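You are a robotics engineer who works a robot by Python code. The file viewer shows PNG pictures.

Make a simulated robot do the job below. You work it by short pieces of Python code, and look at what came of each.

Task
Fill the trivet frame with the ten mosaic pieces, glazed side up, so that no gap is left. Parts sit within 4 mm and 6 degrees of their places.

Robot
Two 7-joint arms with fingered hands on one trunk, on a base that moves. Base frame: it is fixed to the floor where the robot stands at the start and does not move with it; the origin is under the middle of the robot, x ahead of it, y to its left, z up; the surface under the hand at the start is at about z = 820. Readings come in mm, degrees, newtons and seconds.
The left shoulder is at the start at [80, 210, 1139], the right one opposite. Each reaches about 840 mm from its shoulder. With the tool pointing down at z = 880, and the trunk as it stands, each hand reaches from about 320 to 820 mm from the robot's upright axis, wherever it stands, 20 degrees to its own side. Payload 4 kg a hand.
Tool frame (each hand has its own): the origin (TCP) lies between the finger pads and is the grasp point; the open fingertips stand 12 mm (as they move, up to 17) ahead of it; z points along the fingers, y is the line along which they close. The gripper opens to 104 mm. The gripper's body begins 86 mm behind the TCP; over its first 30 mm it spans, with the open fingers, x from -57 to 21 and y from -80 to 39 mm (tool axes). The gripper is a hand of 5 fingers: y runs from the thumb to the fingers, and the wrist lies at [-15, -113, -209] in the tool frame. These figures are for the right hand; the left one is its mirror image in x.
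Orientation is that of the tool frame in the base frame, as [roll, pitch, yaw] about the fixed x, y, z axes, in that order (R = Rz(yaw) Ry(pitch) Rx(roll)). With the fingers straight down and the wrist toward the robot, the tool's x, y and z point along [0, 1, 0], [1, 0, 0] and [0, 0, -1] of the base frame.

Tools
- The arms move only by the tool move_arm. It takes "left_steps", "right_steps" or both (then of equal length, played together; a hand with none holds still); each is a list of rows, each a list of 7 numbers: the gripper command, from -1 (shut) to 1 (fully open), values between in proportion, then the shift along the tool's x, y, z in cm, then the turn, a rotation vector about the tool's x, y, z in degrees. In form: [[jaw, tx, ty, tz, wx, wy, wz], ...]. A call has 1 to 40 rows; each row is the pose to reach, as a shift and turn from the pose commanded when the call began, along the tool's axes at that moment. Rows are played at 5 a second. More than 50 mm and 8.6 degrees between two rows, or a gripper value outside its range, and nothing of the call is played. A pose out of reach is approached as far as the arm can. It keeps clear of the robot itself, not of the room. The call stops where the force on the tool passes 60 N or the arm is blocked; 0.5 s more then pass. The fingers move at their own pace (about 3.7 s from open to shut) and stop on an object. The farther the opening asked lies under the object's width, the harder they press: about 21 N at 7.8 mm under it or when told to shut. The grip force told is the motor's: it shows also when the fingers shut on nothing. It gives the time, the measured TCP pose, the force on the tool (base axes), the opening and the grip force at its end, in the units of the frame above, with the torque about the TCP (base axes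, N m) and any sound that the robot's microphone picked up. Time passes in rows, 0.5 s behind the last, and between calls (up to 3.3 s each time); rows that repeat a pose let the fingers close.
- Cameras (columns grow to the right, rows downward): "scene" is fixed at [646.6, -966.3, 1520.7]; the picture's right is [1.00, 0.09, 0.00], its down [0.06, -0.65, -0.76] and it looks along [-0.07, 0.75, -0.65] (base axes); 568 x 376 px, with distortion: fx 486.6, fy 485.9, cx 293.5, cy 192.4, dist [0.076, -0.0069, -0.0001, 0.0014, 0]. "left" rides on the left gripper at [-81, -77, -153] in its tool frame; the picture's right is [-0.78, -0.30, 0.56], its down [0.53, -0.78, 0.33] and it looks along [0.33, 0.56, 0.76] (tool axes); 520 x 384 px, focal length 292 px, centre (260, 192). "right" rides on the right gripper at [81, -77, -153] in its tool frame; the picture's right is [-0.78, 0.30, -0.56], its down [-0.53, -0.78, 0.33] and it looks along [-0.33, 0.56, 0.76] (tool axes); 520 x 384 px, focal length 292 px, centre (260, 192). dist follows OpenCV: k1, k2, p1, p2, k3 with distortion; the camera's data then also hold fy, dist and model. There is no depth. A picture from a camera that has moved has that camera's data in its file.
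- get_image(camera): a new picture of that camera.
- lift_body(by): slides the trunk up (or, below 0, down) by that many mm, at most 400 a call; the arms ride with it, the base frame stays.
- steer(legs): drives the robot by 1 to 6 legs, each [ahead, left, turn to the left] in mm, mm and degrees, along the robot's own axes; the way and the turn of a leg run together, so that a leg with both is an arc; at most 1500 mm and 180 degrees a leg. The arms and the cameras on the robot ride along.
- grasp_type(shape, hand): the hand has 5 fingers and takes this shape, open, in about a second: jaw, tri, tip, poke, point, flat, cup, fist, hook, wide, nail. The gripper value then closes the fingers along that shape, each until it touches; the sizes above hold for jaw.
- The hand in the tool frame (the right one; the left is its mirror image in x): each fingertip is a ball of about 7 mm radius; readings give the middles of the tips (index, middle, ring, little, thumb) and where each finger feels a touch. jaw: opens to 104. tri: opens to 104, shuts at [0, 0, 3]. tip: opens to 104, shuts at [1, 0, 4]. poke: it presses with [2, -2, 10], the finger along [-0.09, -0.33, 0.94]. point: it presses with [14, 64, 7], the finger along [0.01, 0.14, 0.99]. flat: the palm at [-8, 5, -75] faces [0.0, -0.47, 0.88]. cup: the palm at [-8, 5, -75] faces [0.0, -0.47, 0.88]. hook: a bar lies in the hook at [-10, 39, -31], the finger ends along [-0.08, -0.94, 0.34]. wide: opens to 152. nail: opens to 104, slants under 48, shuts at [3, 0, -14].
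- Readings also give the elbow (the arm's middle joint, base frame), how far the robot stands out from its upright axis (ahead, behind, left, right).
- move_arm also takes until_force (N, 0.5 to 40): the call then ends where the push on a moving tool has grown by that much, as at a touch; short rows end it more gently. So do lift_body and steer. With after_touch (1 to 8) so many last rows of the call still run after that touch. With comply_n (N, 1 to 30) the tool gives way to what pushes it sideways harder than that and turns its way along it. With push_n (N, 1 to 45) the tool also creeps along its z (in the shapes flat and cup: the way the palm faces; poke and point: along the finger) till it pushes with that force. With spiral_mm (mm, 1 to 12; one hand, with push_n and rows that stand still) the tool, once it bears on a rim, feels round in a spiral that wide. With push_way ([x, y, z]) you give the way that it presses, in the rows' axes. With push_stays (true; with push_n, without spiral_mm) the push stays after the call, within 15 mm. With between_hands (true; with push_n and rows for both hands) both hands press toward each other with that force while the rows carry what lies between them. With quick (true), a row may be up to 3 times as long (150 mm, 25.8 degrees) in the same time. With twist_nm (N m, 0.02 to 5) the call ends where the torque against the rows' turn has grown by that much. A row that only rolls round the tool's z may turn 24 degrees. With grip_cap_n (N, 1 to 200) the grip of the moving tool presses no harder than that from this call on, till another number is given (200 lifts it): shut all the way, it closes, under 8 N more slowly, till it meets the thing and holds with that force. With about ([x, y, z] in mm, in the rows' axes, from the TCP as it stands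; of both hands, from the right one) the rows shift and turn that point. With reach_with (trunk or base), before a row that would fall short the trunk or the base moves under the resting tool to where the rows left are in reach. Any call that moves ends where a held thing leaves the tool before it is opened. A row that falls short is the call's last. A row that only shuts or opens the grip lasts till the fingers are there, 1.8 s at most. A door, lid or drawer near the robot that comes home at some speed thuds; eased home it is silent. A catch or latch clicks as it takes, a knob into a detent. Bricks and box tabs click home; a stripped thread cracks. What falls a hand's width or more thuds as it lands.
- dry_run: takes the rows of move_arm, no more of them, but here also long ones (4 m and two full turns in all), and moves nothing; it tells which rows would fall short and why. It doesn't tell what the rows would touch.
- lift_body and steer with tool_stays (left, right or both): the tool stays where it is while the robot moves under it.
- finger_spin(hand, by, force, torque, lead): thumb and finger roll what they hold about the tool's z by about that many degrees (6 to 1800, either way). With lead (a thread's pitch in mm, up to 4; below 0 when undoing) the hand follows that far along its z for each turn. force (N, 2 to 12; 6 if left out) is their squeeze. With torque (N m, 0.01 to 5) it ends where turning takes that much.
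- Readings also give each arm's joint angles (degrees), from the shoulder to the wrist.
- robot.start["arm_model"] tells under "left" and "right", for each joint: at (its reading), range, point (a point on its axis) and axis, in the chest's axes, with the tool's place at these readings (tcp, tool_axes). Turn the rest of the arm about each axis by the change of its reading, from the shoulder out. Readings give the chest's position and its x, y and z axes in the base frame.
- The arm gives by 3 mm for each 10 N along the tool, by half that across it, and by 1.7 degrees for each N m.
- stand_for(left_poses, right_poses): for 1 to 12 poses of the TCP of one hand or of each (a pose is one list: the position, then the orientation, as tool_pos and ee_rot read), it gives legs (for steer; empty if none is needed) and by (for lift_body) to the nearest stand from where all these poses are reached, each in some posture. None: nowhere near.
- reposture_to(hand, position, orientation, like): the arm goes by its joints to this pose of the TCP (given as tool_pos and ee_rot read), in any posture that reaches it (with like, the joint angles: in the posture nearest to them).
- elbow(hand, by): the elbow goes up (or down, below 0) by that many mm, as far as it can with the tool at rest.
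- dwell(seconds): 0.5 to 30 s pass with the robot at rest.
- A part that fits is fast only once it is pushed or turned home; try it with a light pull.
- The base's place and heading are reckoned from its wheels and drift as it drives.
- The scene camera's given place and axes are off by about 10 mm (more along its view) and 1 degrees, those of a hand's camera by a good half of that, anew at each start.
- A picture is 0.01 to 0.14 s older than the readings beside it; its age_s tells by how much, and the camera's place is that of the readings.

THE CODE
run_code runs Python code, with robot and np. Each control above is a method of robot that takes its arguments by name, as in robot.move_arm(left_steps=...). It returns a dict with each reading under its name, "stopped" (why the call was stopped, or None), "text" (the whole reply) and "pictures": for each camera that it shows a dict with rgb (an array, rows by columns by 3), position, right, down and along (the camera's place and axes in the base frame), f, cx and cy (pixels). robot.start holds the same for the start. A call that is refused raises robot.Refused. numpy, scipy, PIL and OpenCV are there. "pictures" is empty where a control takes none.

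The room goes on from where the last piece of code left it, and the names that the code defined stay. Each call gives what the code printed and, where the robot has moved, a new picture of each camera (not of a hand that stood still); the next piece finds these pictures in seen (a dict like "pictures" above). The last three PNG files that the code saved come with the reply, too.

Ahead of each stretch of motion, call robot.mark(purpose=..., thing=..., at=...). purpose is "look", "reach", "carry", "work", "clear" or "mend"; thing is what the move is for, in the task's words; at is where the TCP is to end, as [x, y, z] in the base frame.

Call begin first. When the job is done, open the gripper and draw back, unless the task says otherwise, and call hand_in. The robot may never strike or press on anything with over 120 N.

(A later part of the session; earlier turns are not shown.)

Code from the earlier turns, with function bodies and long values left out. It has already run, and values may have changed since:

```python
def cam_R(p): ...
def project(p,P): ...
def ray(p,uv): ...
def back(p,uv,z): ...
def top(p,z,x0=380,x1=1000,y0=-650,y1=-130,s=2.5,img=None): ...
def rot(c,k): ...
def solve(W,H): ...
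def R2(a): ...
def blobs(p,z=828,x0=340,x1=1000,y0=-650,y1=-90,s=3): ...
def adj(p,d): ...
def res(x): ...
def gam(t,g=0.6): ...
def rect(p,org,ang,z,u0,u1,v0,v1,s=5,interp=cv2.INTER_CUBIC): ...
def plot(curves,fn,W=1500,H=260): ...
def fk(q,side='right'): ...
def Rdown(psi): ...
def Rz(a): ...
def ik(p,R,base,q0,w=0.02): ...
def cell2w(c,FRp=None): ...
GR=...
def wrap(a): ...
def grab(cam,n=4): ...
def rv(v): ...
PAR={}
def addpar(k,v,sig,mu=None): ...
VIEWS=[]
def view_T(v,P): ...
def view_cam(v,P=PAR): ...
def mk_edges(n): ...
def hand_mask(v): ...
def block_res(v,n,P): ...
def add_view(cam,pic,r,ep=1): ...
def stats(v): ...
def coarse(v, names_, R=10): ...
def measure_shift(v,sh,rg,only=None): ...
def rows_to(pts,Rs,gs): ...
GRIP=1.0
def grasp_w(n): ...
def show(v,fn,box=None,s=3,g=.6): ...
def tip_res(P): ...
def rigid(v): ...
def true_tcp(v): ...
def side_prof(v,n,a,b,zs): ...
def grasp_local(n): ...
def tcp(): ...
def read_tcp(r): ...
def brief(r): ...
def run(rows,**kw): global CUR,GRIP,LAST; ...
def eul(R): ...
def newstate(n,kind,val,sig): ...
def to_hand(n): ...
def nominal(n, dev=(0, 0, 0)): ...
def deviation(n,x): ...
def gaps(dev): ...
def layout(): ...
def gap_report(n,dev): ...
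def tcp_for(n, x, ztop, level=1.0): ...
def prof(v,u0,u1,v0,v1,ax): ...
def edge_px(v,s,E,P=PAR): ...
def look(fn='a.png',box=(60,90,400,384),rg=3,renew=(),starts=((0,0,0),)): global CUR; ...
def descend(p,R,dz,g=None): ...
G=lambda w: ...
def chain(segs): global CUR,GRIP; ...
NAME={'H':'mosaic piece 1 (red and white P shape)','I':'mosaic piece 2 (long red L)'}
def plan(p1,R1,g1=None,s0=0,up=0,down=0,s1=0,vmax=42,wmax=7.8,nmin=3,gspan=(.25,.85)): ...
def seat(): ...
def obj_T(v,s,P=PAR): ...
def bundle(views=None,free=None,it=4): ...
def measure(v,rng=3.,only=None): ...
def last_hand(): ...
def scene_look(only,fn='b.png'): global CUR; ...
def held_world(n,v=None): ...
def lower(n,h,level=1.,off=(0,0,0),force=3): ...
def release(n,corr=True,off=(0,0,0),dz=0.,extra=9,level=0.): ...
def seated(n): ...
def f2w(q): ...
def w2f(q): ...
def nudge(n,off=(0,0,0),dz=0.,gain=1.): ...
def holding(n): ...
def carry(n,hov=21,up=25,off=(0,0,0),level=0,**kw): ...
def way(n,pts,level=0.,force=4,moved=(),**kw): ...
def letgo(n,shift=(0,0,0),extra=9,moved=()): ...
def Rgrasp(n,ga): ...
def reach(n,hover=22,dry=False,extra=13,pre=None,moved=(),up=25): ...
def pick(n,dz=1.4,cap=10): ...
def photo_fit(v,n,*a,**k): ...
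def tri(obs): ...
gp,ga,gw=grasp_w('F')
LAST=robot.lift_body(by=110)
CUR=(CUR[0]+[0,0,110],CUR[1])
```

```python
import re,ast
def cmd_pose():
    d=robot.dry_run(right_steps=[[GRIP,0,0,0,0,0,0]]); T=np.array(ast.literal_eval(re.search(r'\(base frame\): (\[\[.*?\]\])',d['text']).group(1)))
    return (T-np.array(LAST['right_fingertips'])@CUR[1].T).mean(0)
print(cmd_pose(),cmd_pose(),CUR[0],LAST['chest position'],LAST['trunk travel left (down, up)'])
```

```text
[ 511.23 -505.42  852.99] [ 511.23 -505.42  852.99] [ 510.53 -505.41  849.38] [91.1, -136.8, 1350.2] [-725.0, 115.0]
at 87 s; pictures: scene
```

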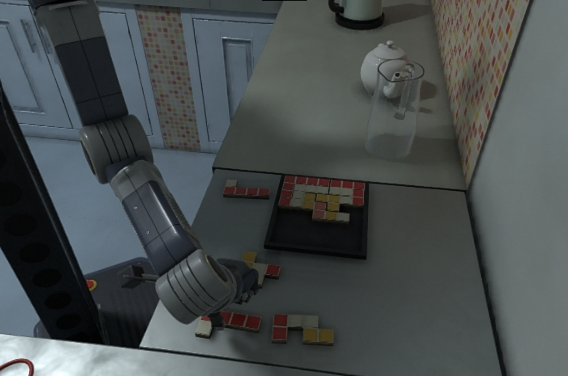

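```python
def down_to(n,dz=1.4,reg=.5):
    gp,ga,gw=grasp_w(n); p=np.r_[gp+R2(ga)@[.8 if gw>1 else 0,0],PAR['geo'][0]+dz]; R=Rgrasp(n,ga)
    e=CUR[0]-cmd_pose(); print('   servo error',e); p=p+reg*(e-[0,0,-.8]); h=CUR[0][2]-p[2]
    run(descend(p,R,[h*.75,h*.35,h*.08,0])); look(); gp,ga,gw=grasp_w(n); print('   off',R2(-ga)@(CUR[0][:2]-gp),'dz',CUR[0][2]-PAR['geo'][0],'servo error',CUR[0]-cmd_pose())
    return CUR[0][2]-PAR['geo'][0]
def close(n,dz=0.,cap=10):
    rows=[[-1,0,0,0,0,0,0]] if not dz else rows_to([CUR[0]+[0,0,dz]]*2,[CUR[1]]*2,[GRIP-.04,-1])
    run(rows,grip_cap_n=cap); s=to_hand(n); print('   expected',PAR[s]); look()
def pick(n,dz=1.4):
    h=down_to(n,dz); close(n,0 if -.9<h-dz<.7 else dz-h)
pick('F')
```

```text
servo error [-0.7   0.01 -3.62]
t 87.6 stop: None pos [512.0, -505.8, 836.3] rot [-180.0, 0.1, 173.4] F [0.4, 0.3, -0.4] w 33.8 grip 0.0 tips [-0.1, 25.3, 3.9] [-0.3, -26.7, 2.9] elb [336.3, -375.9, 1074.1] q [83.6, 28.1, 0.9, 52.6, 25.0, -107.8, -135.7]
   (pose from reading)
v58 {'A': (6, 0.06), 'B': (23, 0.1), 'C': (36, 0.08), 'D': (12, 0.11), 'E': (17, 0.13), 'F': (22, 0.07), 'G': (10, 0.09), 'H': (22, 0.09), 'I': (31, 0.1), 'J': (23, 0.18), 'FR': (32, 0.05)} d [ 0.12 -0.   -0.44 -0.03  0.04  0.04]
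   tcp [ 512.23 -505.19  835.41] [-0.04  0.04 83.44] vs expected [ 0.23  0.61 -0.89] [0.06 0.04 0.04]
   off [1.59 0.19] dz 3.541295285886804 servo error [-0.75  1.87 -0.56]
t 89.1 stop: None pos [511.8, -506.2, 833.2] rot [-180.0, 0.2, 173.4] F [-0.5, -0.4, -0.3] w 16.8 grip 9.7 tips [-0.2, 16.1, 4.2] [-0.5, -18.2, 3.5] elb [336.8, -378.5, 1075.5] q [83.6, 28.2, 0.9, 51.9, 24.9, -107.2, -136.0]
    right_touch [[0.1, 10.9, 3.6], None, None, None, [0.0, -12.5, 3.6]]
   expected [-26.74  30.09 -90.09  -1.4    0.04  -0.04]
v59 {'A': (5, 0.16), 'B': (22, 0.11), 'C': (36, 0.08), 'D': (12, 0.09), 'E': (15, 0.16), 'G': (10, 0.09), 'H': (22, 0.08), 'I': (29, 0.08), 'J': (21, 0.17), 'FR': (33, 0.07), 'F': (18, 0.03)} d [ 0.22  0.12 -0.46 -0.02  0.07  0.04]
   tcp [ 512.49 -505.03  832.31] [-0.11  0.05 83.4 ] vs expected [ 0.26  0.16 -0.95] [-0.07  0.01 -0.05]
   F1 hand [-26.44  30.01 -89.27  -0.09  -0.17   0.83] sd [0.4  0.36 0.37 1.09 0.61 0.88]
at 89 s; pictures: scene, right, a.png
```

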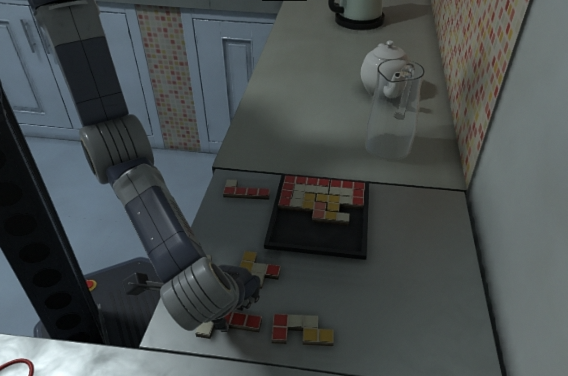

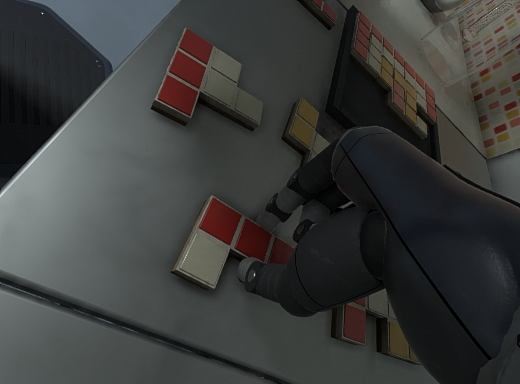

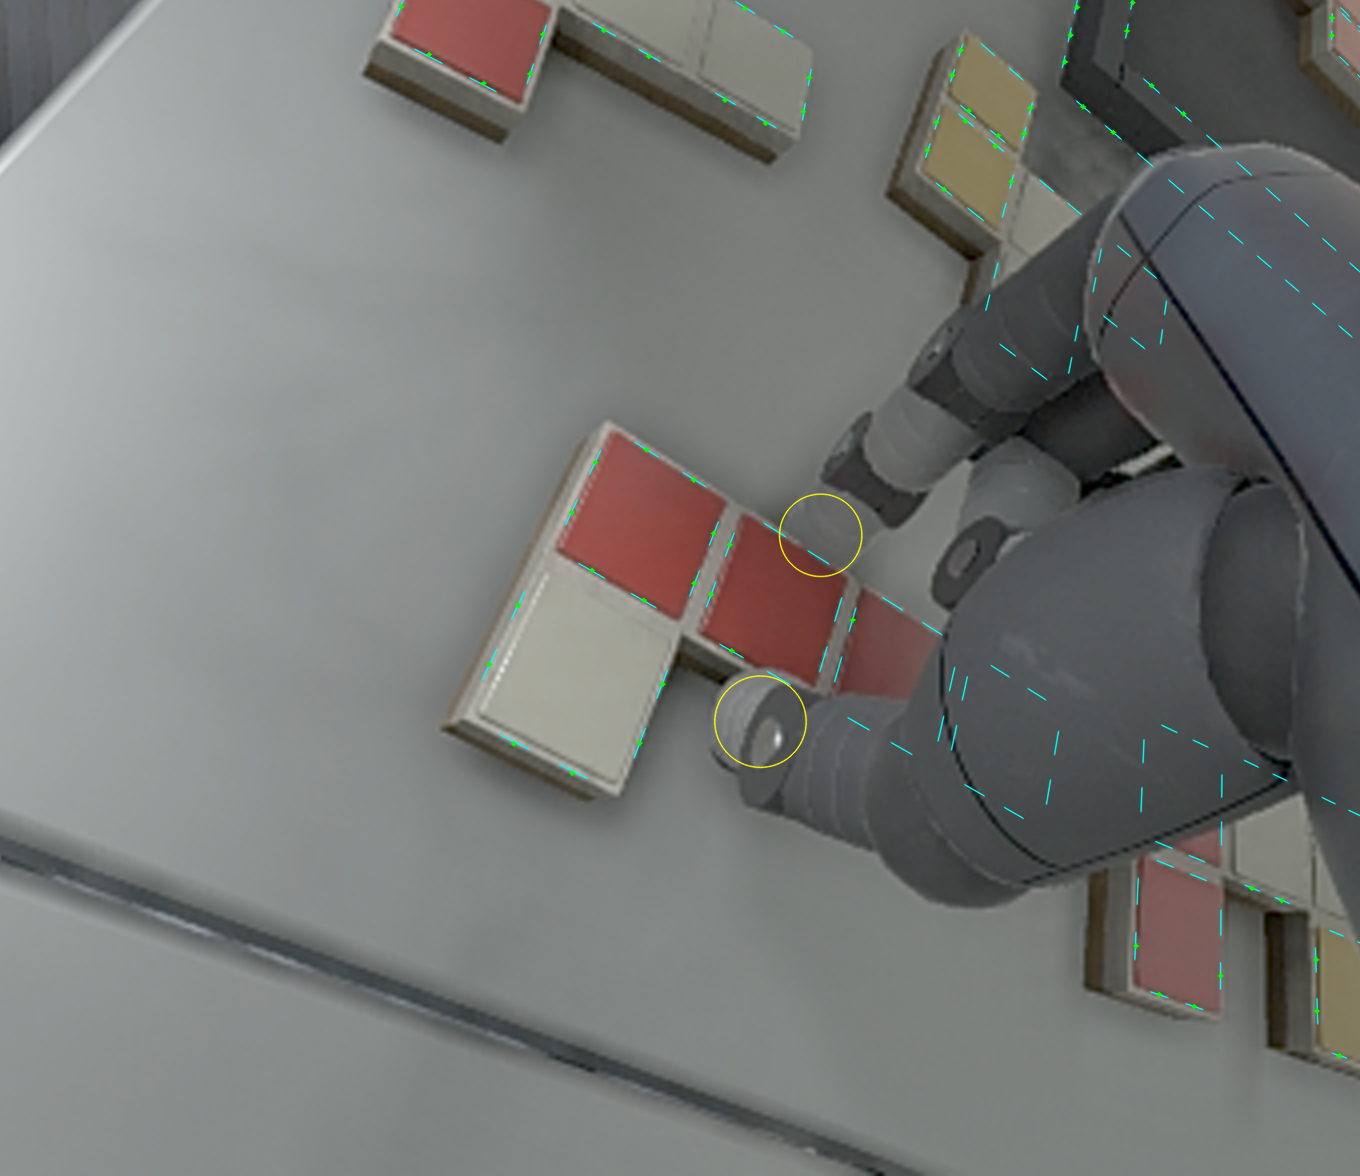

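```python
def settle_est(reg=.7):
    global CUR
    e=CUR[0]-cmd_pose()-[0,0,-.8]; print('   servo error',e); CUR=(CUR[0]-reg*e,CUR[1])
settle_est(1.); x=carry('F',hov=20)
```

```text
servo error [-0.24  1.9  -1.12]
15 [ 737.49 -262.02  861.04] [ 0.    0.   -5.06] every row is in reach
t 92.5 stop: None pos [737.6, -263.5, 860.2] rot [-179.7, -0.1, 84.9] F [0.2, 1.1, 0.0] w 18.0 grip 9.6 tips [0.0, 15.0, 4.0] [-0.5, -18.2, 3.5] elb [320.3, -280.4, 1056.6] q [31.6, 15.2, -3.8, 74.2, -4.4, -52.8, 9.2]
    right_touch [[-0.1, 10.5, 3.9], None, None, None, [-0.1, -13.7, 3.6]]
v60 {'B': (17, 0.07), 'E': (42, 0.16), 'H': (26, 0.04), 'J': (5, 0.17), 'FR': (17, 0.06), 'F': (15, 0.05)} d [ 0.44  0.04 -0.39 -0.01  0.07  0.08]
   tcp [ 738.31 -262.97  859.55] [ 0.16  0.36 -5.04] vs expected [ 0.82 -0.95 -1.5 ] [0.16 0.36 0.02]
   F2 hand [-27.39  30.19 -88.96  -0.08  -0.79  -0.52] sd [0.59 0.5  0.5  1.57 0.9  1.17]
v61 scene {'F': (9, 0.13)}
   F2 [-27.36  30.17 -89.03  -0.16  -0.34  -0.55] sd [0.39 0.23 0.31 0.97 0.7  0.77]
   F dev [ 0.7  -1.86  0.08] aim [ 0.61 -1.12 -0.18] height over seat 19.06 tilt [-0.18 -0.18] gaps {'C-y': 0.92, 'C-x': 1.69, '#+x': 1.19, 'B-x': 3.5, 'B-y': 1.76, 'E-x': 0.95, 'E+y': 2.5}
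at 92 s; pictures: scene, right, a.png, b.png
```

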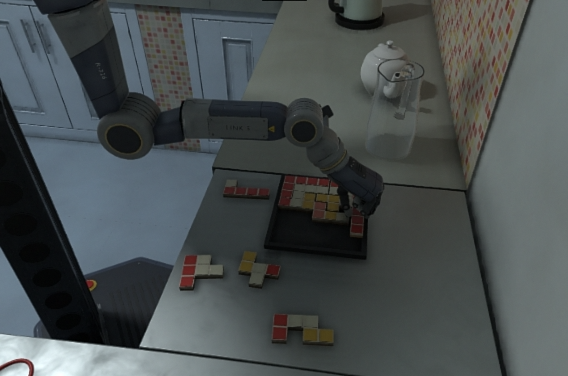

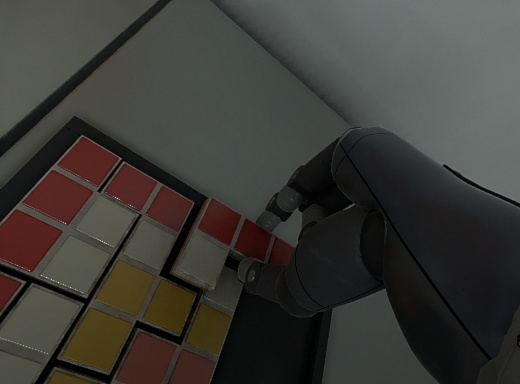

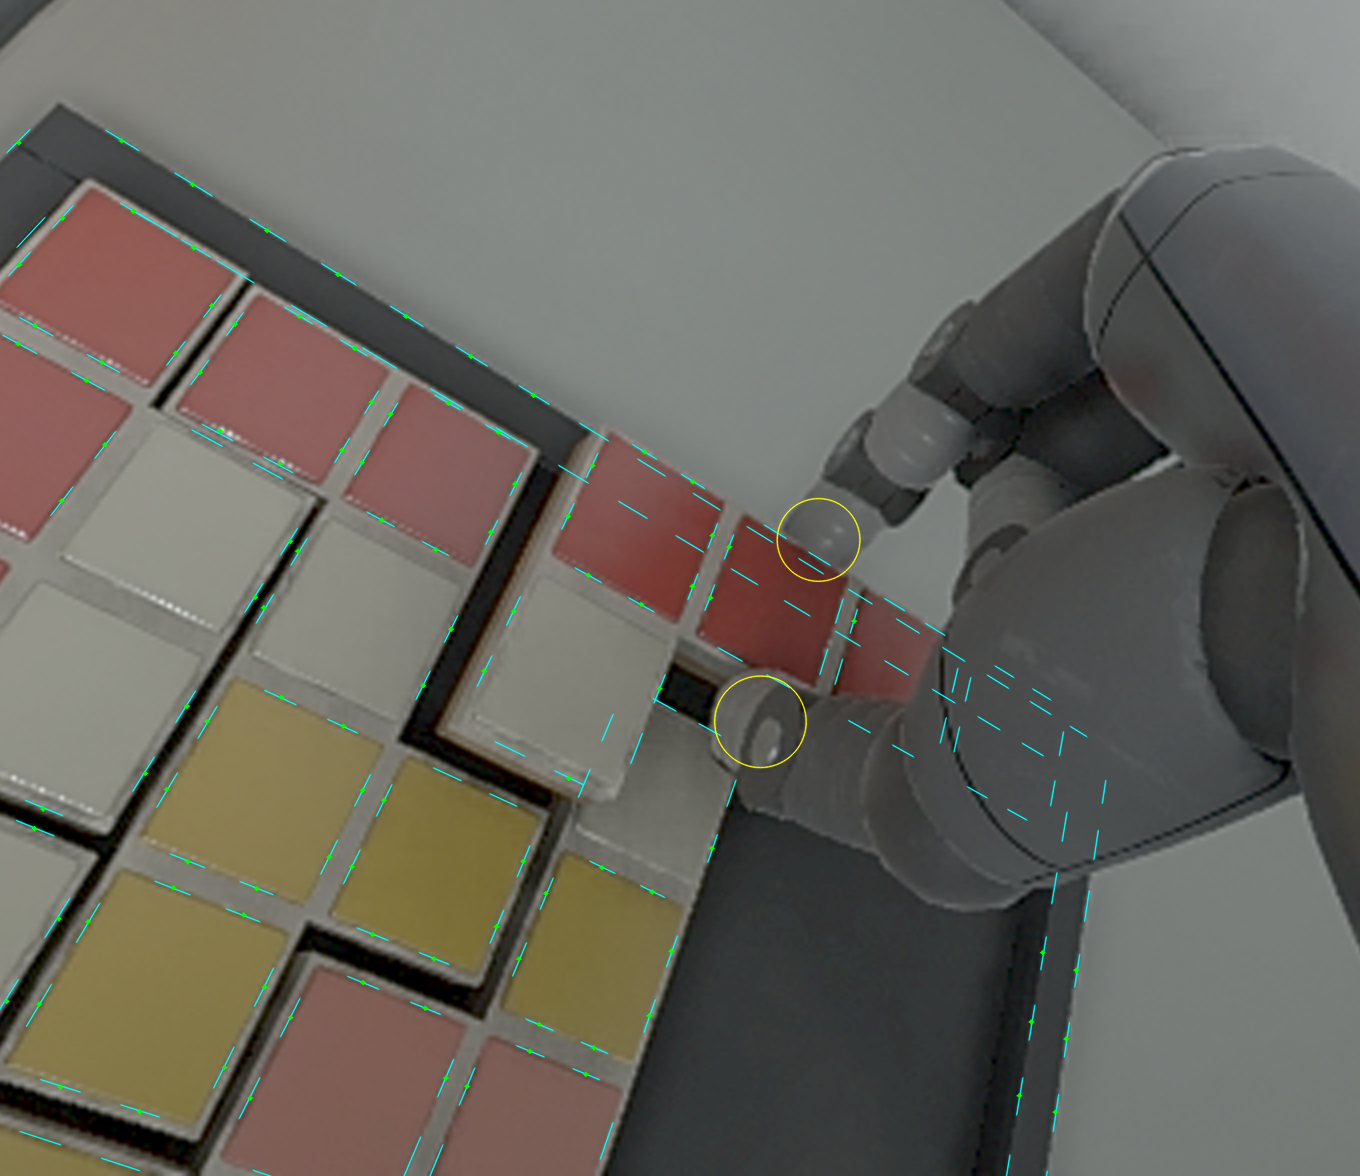

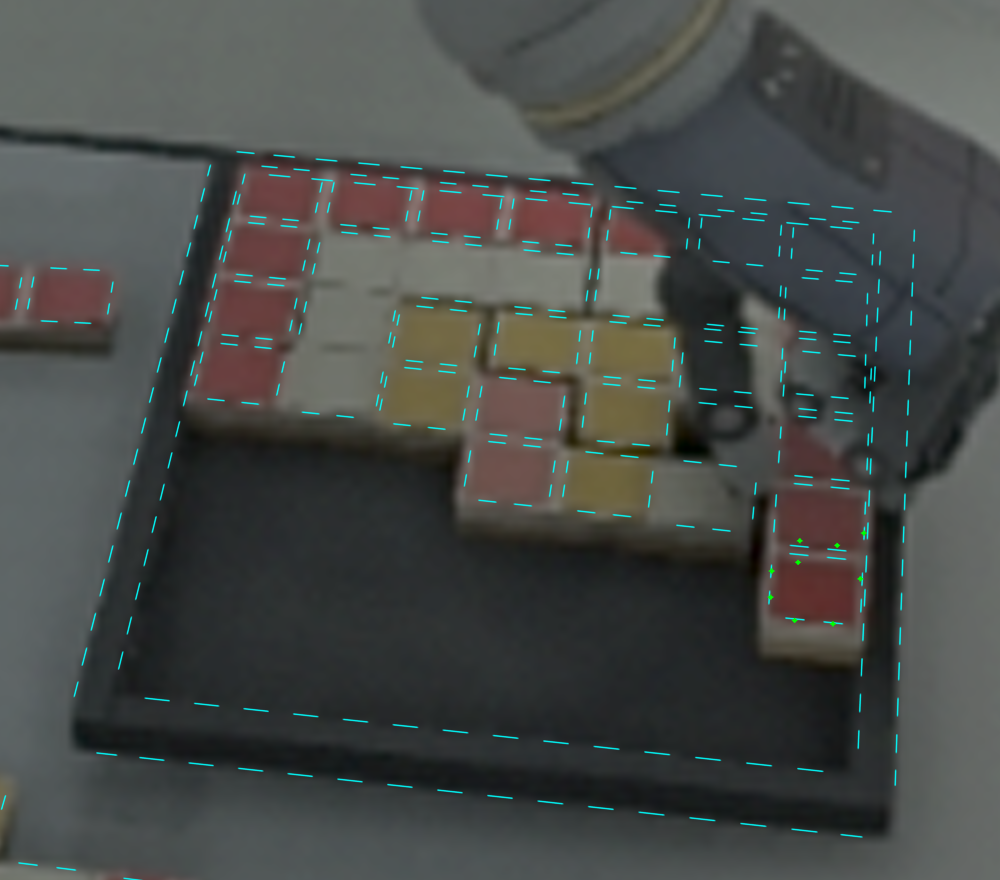

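```python
settle_est(.6); x=way('F',[(.75,-1.5,0,17.3),(.75,-1.3,0,14.5),(.75,-1.3,0,12.8),(.75,-1.3,0,12.2)],force=3)
```

```text
servo error [ 0.13 -0.53 -1.79]
t 93.4 stop: None pos [739.1, -264.2, 853.2] rot [179.7, 0.4, 84.9] F [0.3, 0.1, -0.5] w 18.0 grip 10.2 tips [0.0, 15.0, 4.0] [-0.5, -18.2, 3.5] elb [321.5, -279.6, 1054.7] q [31.5, 14.9, -3.8, 73.0, -5.1, -50.8, 9.6]
    right_touch [[-0.2, 11.6, 4.7], None, None, None, [-0.1, -13.6, 3.7]]
v62 {'B': (16, 0.07), 'E': (42, 0.13), 'H': (26, 0.05), 'J': (5, 0.14), 'FR': (15, 0.06), 'F': (16, 0.03)} d [-0.13  0.18 -0.3   0.03  0.07  0.09]
   tcp [ 738.84 -263.31  852.47] [-0.28 -0.22 -5.  ] vs expected [ 0.44 -0.88 -0.25] [-0.28 -0.22  0.13]
   F3 hand [-27.31  30.15 -89.    -0.2   -0.74  -0.49] sd [0.57 0.5  0.49 1.55 0.88 1.16]
v63 scene {'F': (11, 0.08)}
   F3 [-27.15  30.02 -88.97  -0.62  -0.64  -0.77] sd [0.36 0.22 0.28 0.94 0.62 0.74]
   F dev [ 1.49 -2.28  0.2 ] aim [ 0.61 -1.08 -0.18] height over seat 11.68 tilt [-0.93 -0.97] gaps {'C-y': 0.45, 'C-x': 2.48, '#+x': 0.29, 'B-x': 4.24, 'B-y': 1.22, 'E-x': 1.7, 'E+y': 3.01}
at 93 s; pictures: scene, right, a.png, b.png
```

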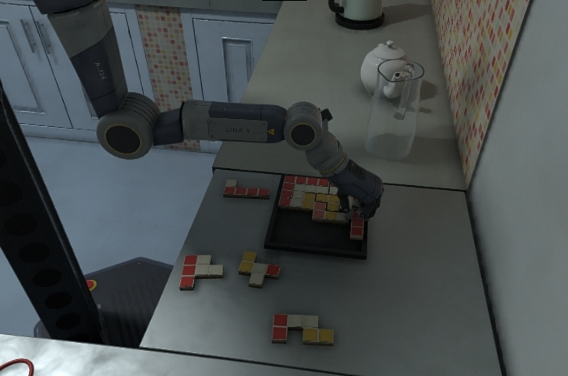

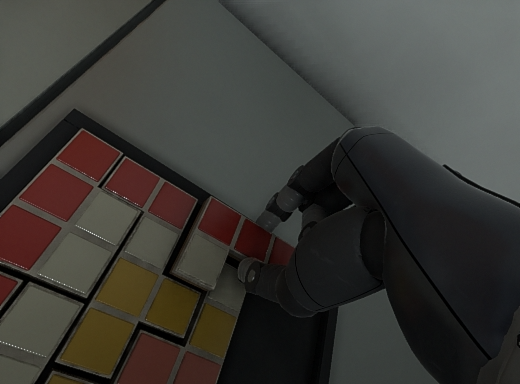

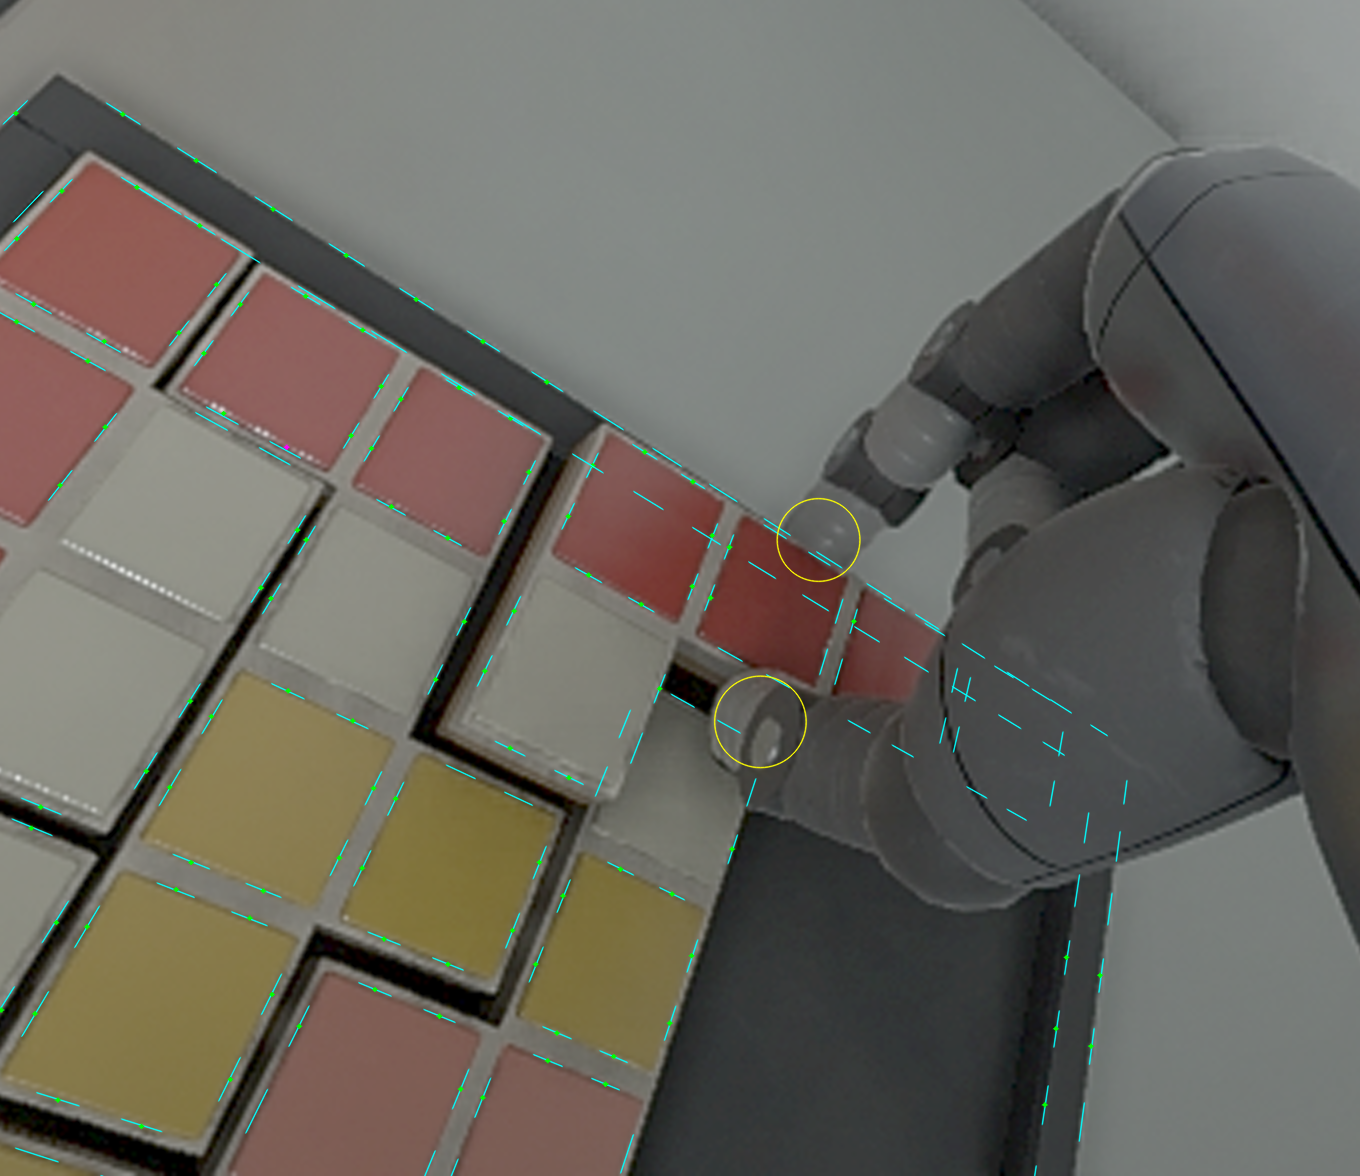

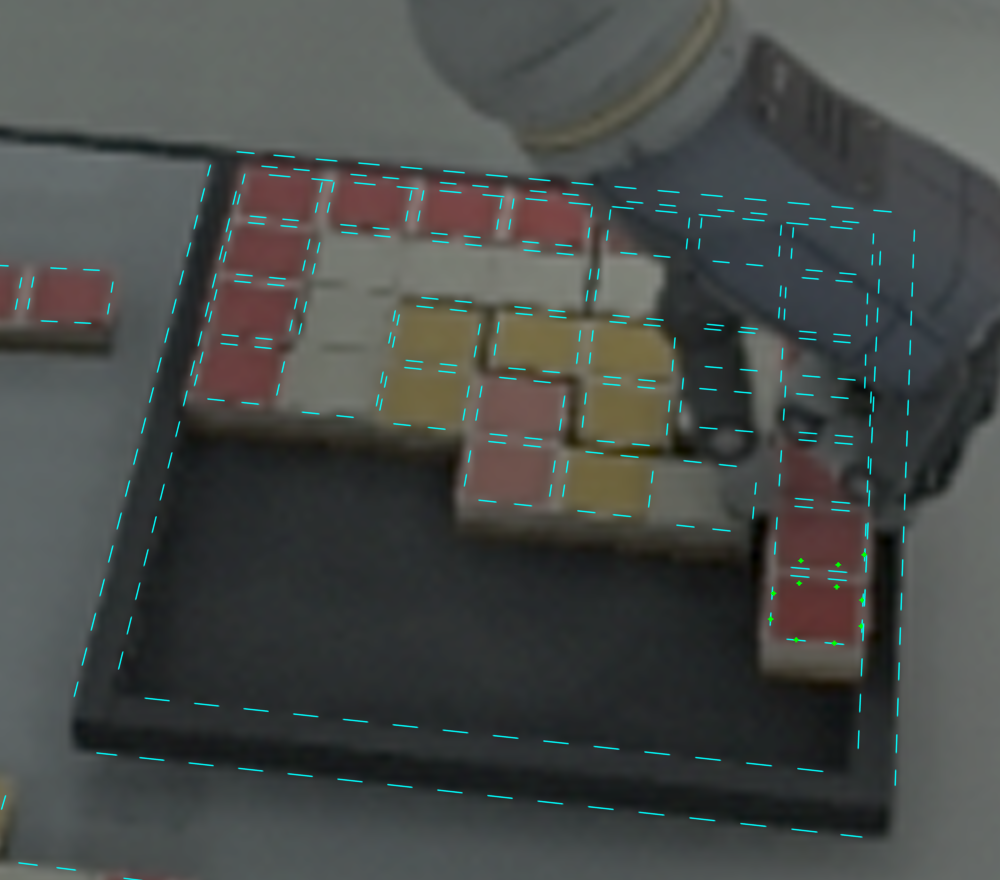

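```python
settle_est(.25); x=way('F',[(.5,-1.3,-.05,11.8)],force=None)
```

```text
servo error [ 0.11 -0.74 -0.79]
t 93.9 stop: None pos [738.2, -261.8, 852.5] rot [179.9, -0.2, 84.4] F [0.0, 0.2, -0.3] w 18.0 grip 9.4 tips [0.0, 15.0, 4.0] [-0.5, -18.2, 3.5] elb [321.5, -279.6, 1054.7] q [31.3, 14.8, -3.8, 73.1, -5.1, -51.0, 10.4]
    right_touch [[0.1, 11.5, 4.1], None, None, None, [0.0, -12.8, 3.1]]
v64 {'B': (16, 0.06), 'E': (40, 0.11), 'H': (28, 0.03), 'J': (5, 0.13), 'FR': (16, 0.04), 'F': (14, 0.03)} d [ 0.06  0.05  0.46 -0.01  0.03  0.08]
   tcp [ 737.98 -261.83  852.41] [ 0.22 -0.07 -5.54] vs expected [ 0.06  0.47 -0.14] [ 0.22 -0.07 -0.29]
   F4 hand [-27.07  29.63 -88.65  -1.09  -1.63  -0.66] sd [0.68 0.55 0.49 1.72 1.52 1.16]
v65 scene {'F': (11, 0.07)}
   F4 [-27.19  29.69 -88.66  -0.77  -0.82  -0.45] sd [0.38 0.23 0.29 0.87 0.73 0.69]
   F dev [ 0.64 -1.   -0.03] aim [ 0.62 -1.06 -0.18] height over seat 11.5 tilt [-0.61 -0.51] gaps {'C-y': 1.73, 'C-x': 1.6, '#+x': 1.31, 'B-x': 3.46, 'B-y': 2.59, 'E-x': 0.93, 'E+y': 1.63}
at 94 s; pictures: scene, a.png, b.png
```

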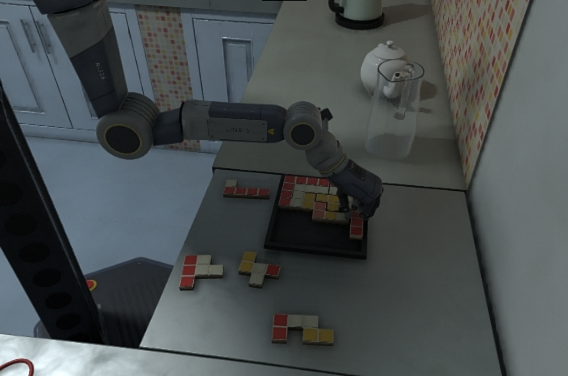

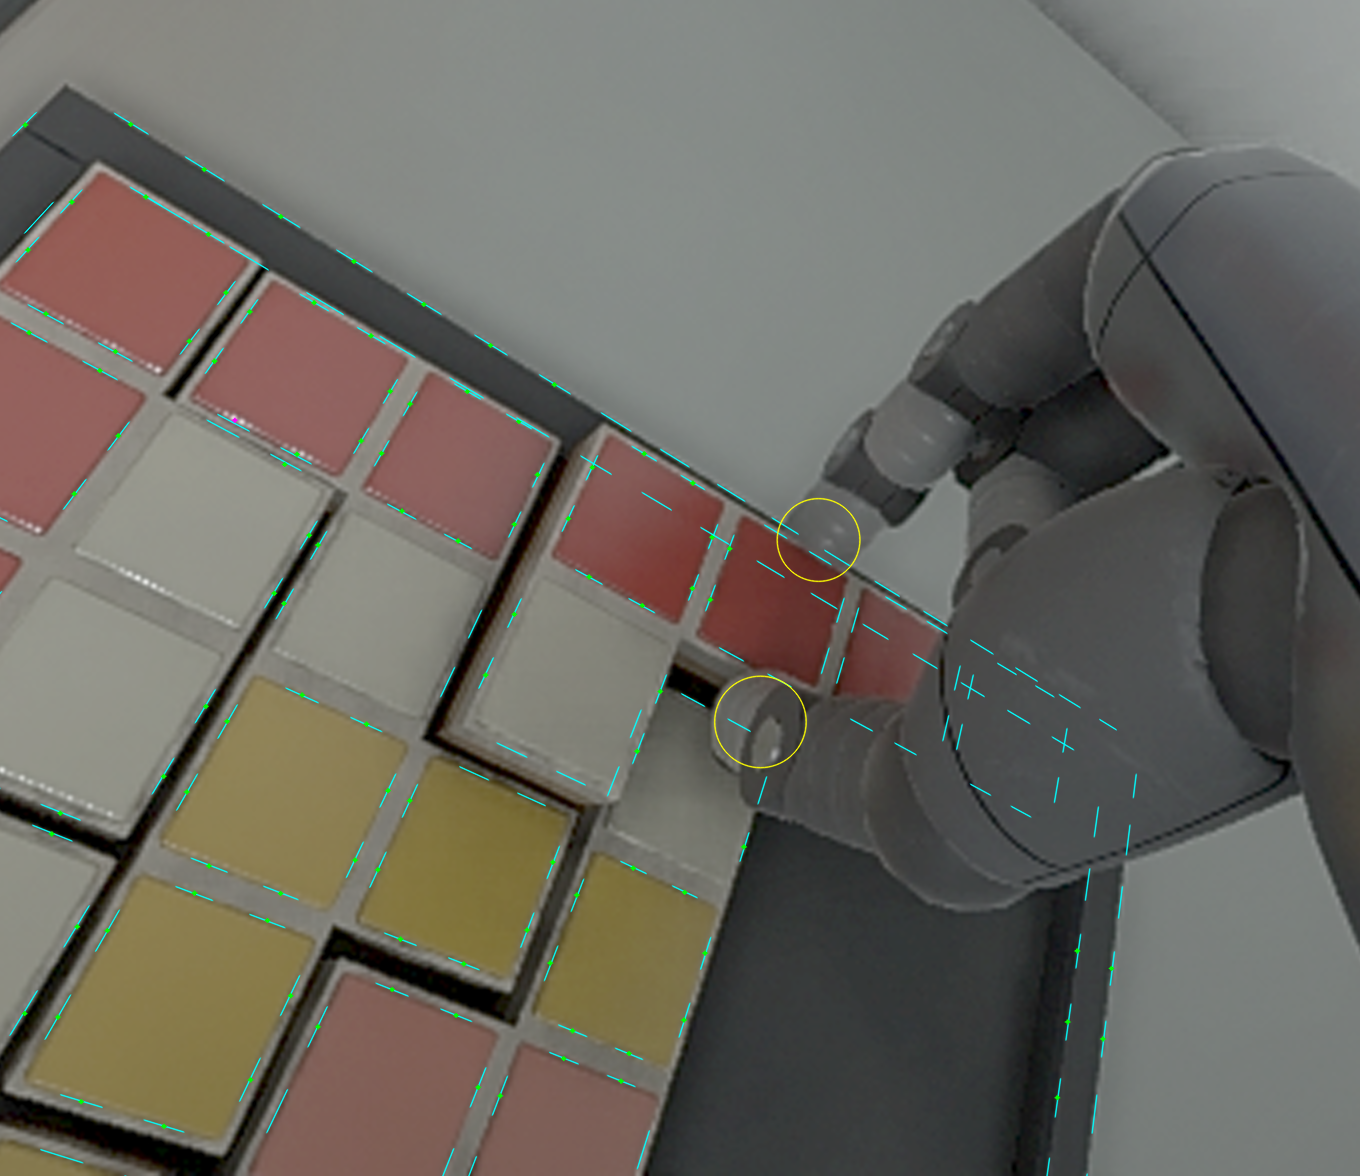

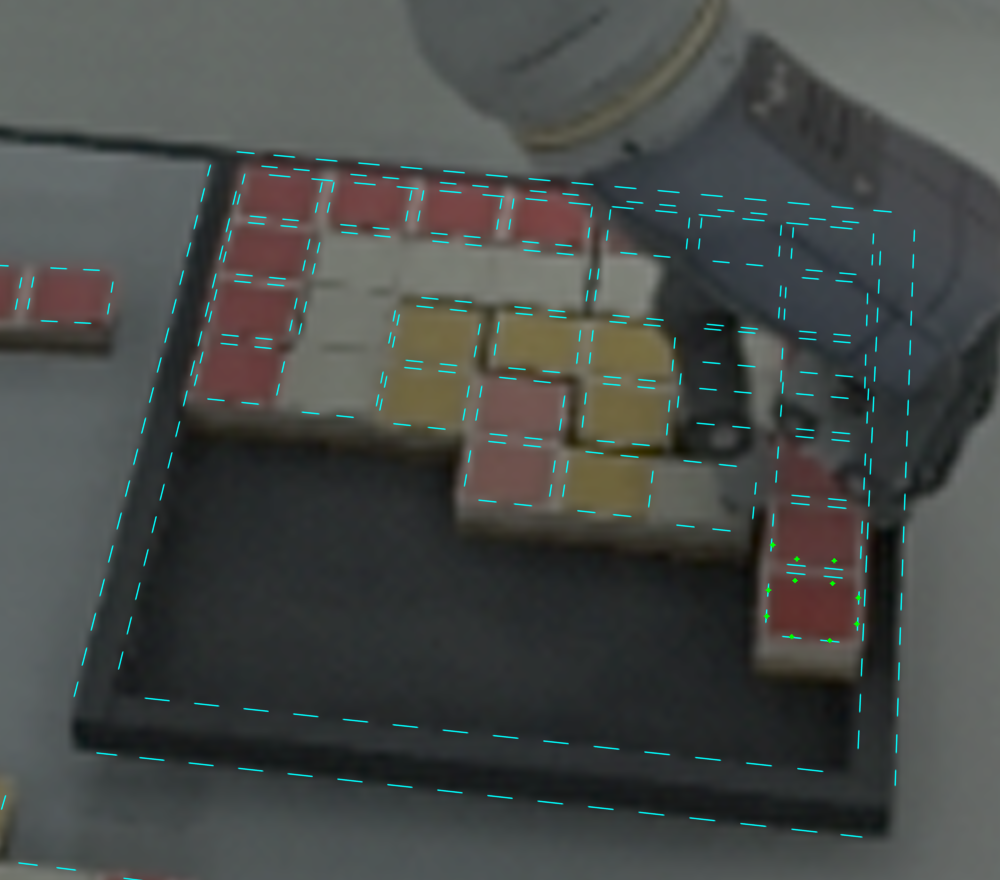

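```python
x=letgo('F',extra=7)
```

```text
F dev [ 0.64 -1.   -0.03] aim [ 0.62 -1.06 -0.18] height over seat 11.5 tilt [-0.61 -0.51] gaps {'C-y': 1.73, 'C-x': 1.6, '#+x': 1.31, 'B-x': 3.46, 'B-y': 2.59, 'E-x': 0.93, 'E+y': 1.63}
t 95.4 stop: None pos [738.0, -261.6, 852.6] rot [179.9, -0.2, 84.4] F [-0.5, -0.5, 0.5] w 30.1 grip 0.0 tips [0.9, 23.1, 4.5] [-0.3, -23.9, 2.9] elb [321.5, -279.6, 1054.7] q [31.3, 14.8, -3.8, 73.1, -5.1, -51.1, 10.4]
    right_mean force [0.12, -0.13, 0.26]
v66 {'B': (15, 0.05), 'E': (43, 0.1), 'H': (26, 0.06), 'J': (5, 0.1), 'FR': (19, 0.03), 'F': (21, 0.05)} d [ 0.04  0.13  0.43 -0.01  0.04  0.08]
   tcp [ 737.8  -261.59  852.43] [ 0.22 -0.05 -5.53] vs expected [-0.18  0.24  0.02] [-0.01  0.01  0.01]
   F5 free [ 713.63 -232.18  -94.27  839.77   -0.69    0.26] sd [0.51 0.38 0.36 1.46 0.77 0.9 ]
v67 scene {'F': (11, 0.12)}
   F5 [ 713.59 -232.09  -94.37  839.87   -0.81    0.29] sd [0.39 0.24 0.33 1.1  0.71 0.76]
   F dev [ 0.55 -3.51 -0.2 ] aim [ 0.55 -3.51 -0.2 ] height over seat -0.5 tilt [-0.83  0.23] gaps {'C-y': -0.37, 'C-x': 1.27, '#+x': 1.28, 'B-x': 3.42, 'B-y': 0.16, 'E-x': 0.88, 'E+y': 4.05}
at 95 s; pictures: scene, right, a.png, b.png
```

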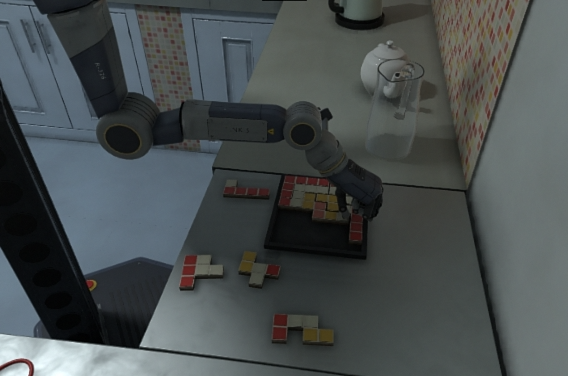

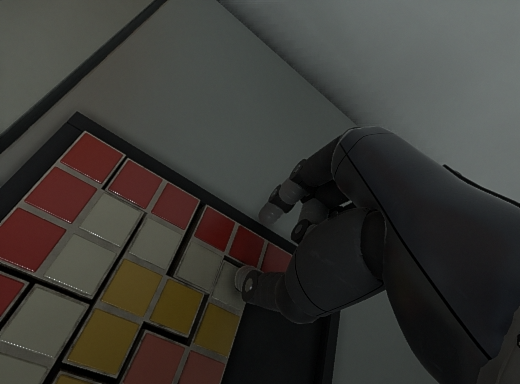

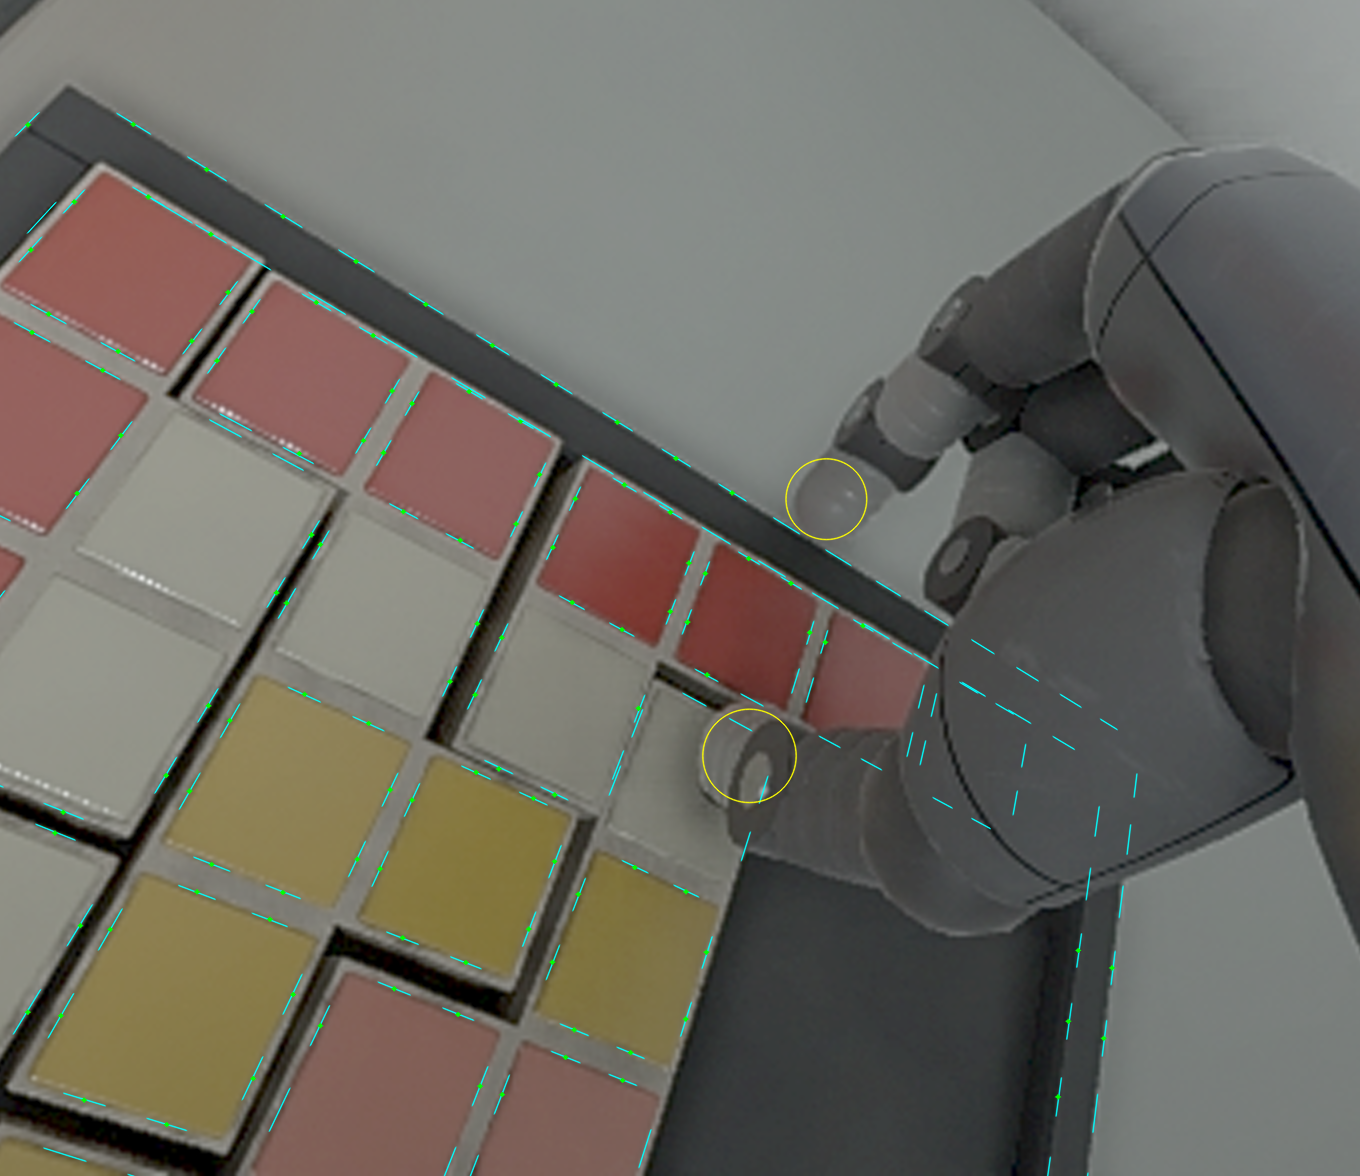

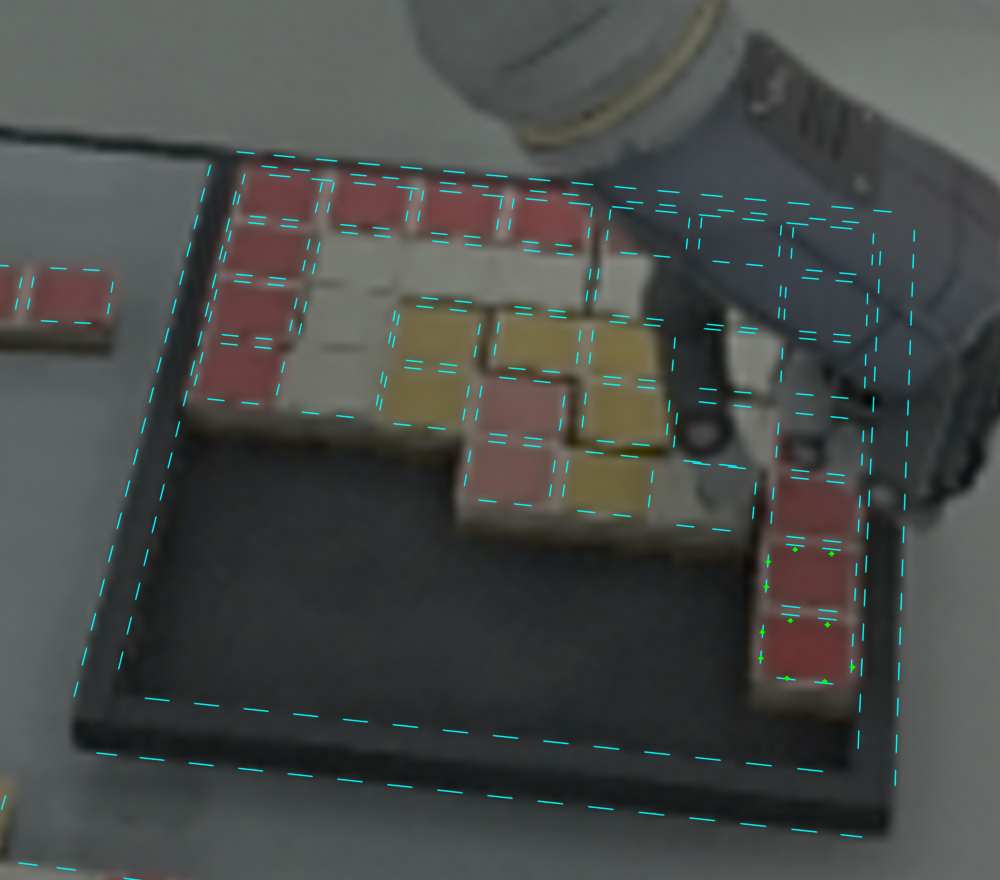

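```python
seated('F'); settle_est(.8)
Rp=Rdown(PAR['FR0'][2]); s_=seat(); print(w2f(CUR[0]))
pts=[(71,-21,16),(55,-31,18),(34,-41,17),(22,-43,12),(21,-42,5),(21,-39.5,2),(21,-36.5,1.5),(21,-33.5,1.5),(21,-31.5,1.5),(21,-30.8,1.5)]
W=[np.r_[f2w(q[:2]),s_+q[2]] for q in pts]
robot.mark(purpose='work',thing=NAME['B'],at=W[-1].round(1).tolist())
r=run(rows_to(W,[Rp]*len(W),[GRIP]*len(W)))
L=layout()
for m,dv in (('B',[-1.7,1.5,0]),('F',[.55,.5,0]),('E',[.4,.5,0]),('J',[-.47,.5,-.2]),('H',L['H'])): newstate(m,'in',nominal(m,dv),[3,3,2])
look(); scene_look(list('BFEJH'))
for m in 'BFEJH': held_world(m)
```

```text
F dev [ 0.55 -3.51 -0.2 ] aim [ 0.55 -3.51 -0.2 ] height over seat -0.5 tilt [-0.83  0.23] gaps {'C-y': -0.37, 'C-x': 1.27, '#+x': 1.28, 'B-x': 3.42, 'B-y': 0.16, 'E-x': 0.88, 'E+y': 4.05}
{'B': [-1.72, -2.2, -0.52], 'E': [0.33, -0.34, 0.69], 'F': [0.28, -3.26, 0.08], 'H': [0.76, 0.56, 0.07], 'I': [-1.04, 1.27, 0.09], 'J': [-0.5, 0.34, -0.32], 'A': [-1.11, -0.35, 0.06], 'C': [-0.25, -1.82, -0.49], 'D': [-0.59, -1.62, -0.59], 'G': [-1.26, -1.38, 0.12]} {'C-y': -0.25, 'C-x': 1.19, '#+x': 1.62, 'B-x': 3.07, 'B-y': 0.25, 'E-x': 0.52, 'E+y': 3.96} [831.8    8.92  10.94  12.08  -0.57  25.2   -0.38]
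   servo error [ 0.14  0.21 -0.88]
[ 77.23 -18.68]
t 97.6 stop: None pos [680.8, -269.1, 842.8] rot [179.8, 0.3, 85.8] F [-0.1, -0.1, -0.1] w 30.1 grip 0.1 tips [0.9, 23.1, 4.5] [-0.3, -23.9, 2.9] elb [261.8, -280.4, 1047.6] q [32.7, 4.0, -3.2, 82.9, -3.8, -49.9, 6.3]
    right_touch [[7.4, 24.3, 2.8], None, None, None, None]
v68 {'I': (12, 0.07), 'FR': (23, 0.03), 'B': (37, 0.1), 'E': (38, 0.11), 'F': (18, 0.04), 'H': (30, 0.11), 'J': (19, 0.04)} d [-0.32 -0.6  -0.5  -0.14  0.02 -0.07]
   tcp [ 681.12 -269.53  841.84] [-0.41 -0.14 -4.35] vs expected [ 0.4   0.23 -0.37] [-0.41 -0.14 -0.18]
   B7 in [ 638.84 -196.29  265.11] sd [0.17 0.17 0.11]
   E7 in [ 738.52 -230.19   85.64] sd [0.18 0.17 0.1 ]
   F6 in [ 713.84 -229.07  264.96] sd [0.22 0.23 0.39]
   H11 in [ 692.56 -175.81   -4.28] sd [0.18 0.17 0.14]
   J8 in [ 662.17 -224.5    85.46] sd [0.17 0.2  0.21]
v69 scene {'E': (7, 0.22), 'F': (19, 0.19), 'J': (6, 0.17)}
   B7 [ 638.84 -196.33  265.14] sd [0.17 0.17 0.11]
   F6 [ 713.91 -229.06  264.91] sd [0.2  0.19 0.24]
   E7 [ 738.54 -230.19   85.66] sd [0.17 0.17 0.1 ]
   J8 [ 662.2  -224.52   85.55] sd [0.17 0.2  0.2 ]
   H11 [ 692.57 -175.82   -4.26] sd [0.18 0.17 0.14]
   B dev [-1.32  1.23 -0.7 ] aim [-1.32  1.23 -0.7 ] height over seat -0.0 tilt [0. 0.] gaps {'F+x': 2.87, 'F+y': -0.07, 'C-y': 2.33, 'E+y': 0.13, 'D-y': 1.79, 'G-x': 0.56, 'E+x': 2.12, 'J-x': 0.49, 'G-y': 2.52, 'J+y': -0.15}
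   F dev [ 0.27 -0.73 -0.93] aim [ 0.27 -0.73 -0.93] height over seat -0.0 tilt [0. 0.] gaps {'C-y': 0.9, 'C-x': 0.88, '#+x': 1.04, 'B-x': 2.87, 'B-y': -0.07, 'E-x': 1.44, 'E+y': 1.61}
   E dev [ 0.28  0.34 -0.17] aim [ 0.28  0.34 -0.17] height over seat -0.0 tilt [0. 0.] gaps {'B-y': 0.13, 'B-x': 2.12, 'J+y': 0.91, 'H+y': 1.38, 'F+x': 1.44, 'F-y': 1.61, '#+x': 1.6, 'H-x': 0.58}
   J dev [-0.6   0.56 -0.28] aim [-0.6   0.56 -0.28] height over seat -0.0 tilt [0. 0.] gaps {'A-y': 1.45, 'B+x': 0.49, 'B-y': -0.15, '#-x': 1.18, 'E-y': 0.91, 'I+y': 1.46, 'I-x': 1.35, 'H+x': 2.32}
   H dev [ 0.83  0.71 -0.1 ] aim [ 0.83  0.71 -0.1 ] height over seat -0.0 tilt [0. 0.] gaps {'E-y': 1.38, 'E+x': 0.58, '#+y': 1.28, 'I-x': 2.91, '#+x': 1.12, 'J-x': 2.32}
at 98 s; pictures: scene, right, a.png, b.png
```

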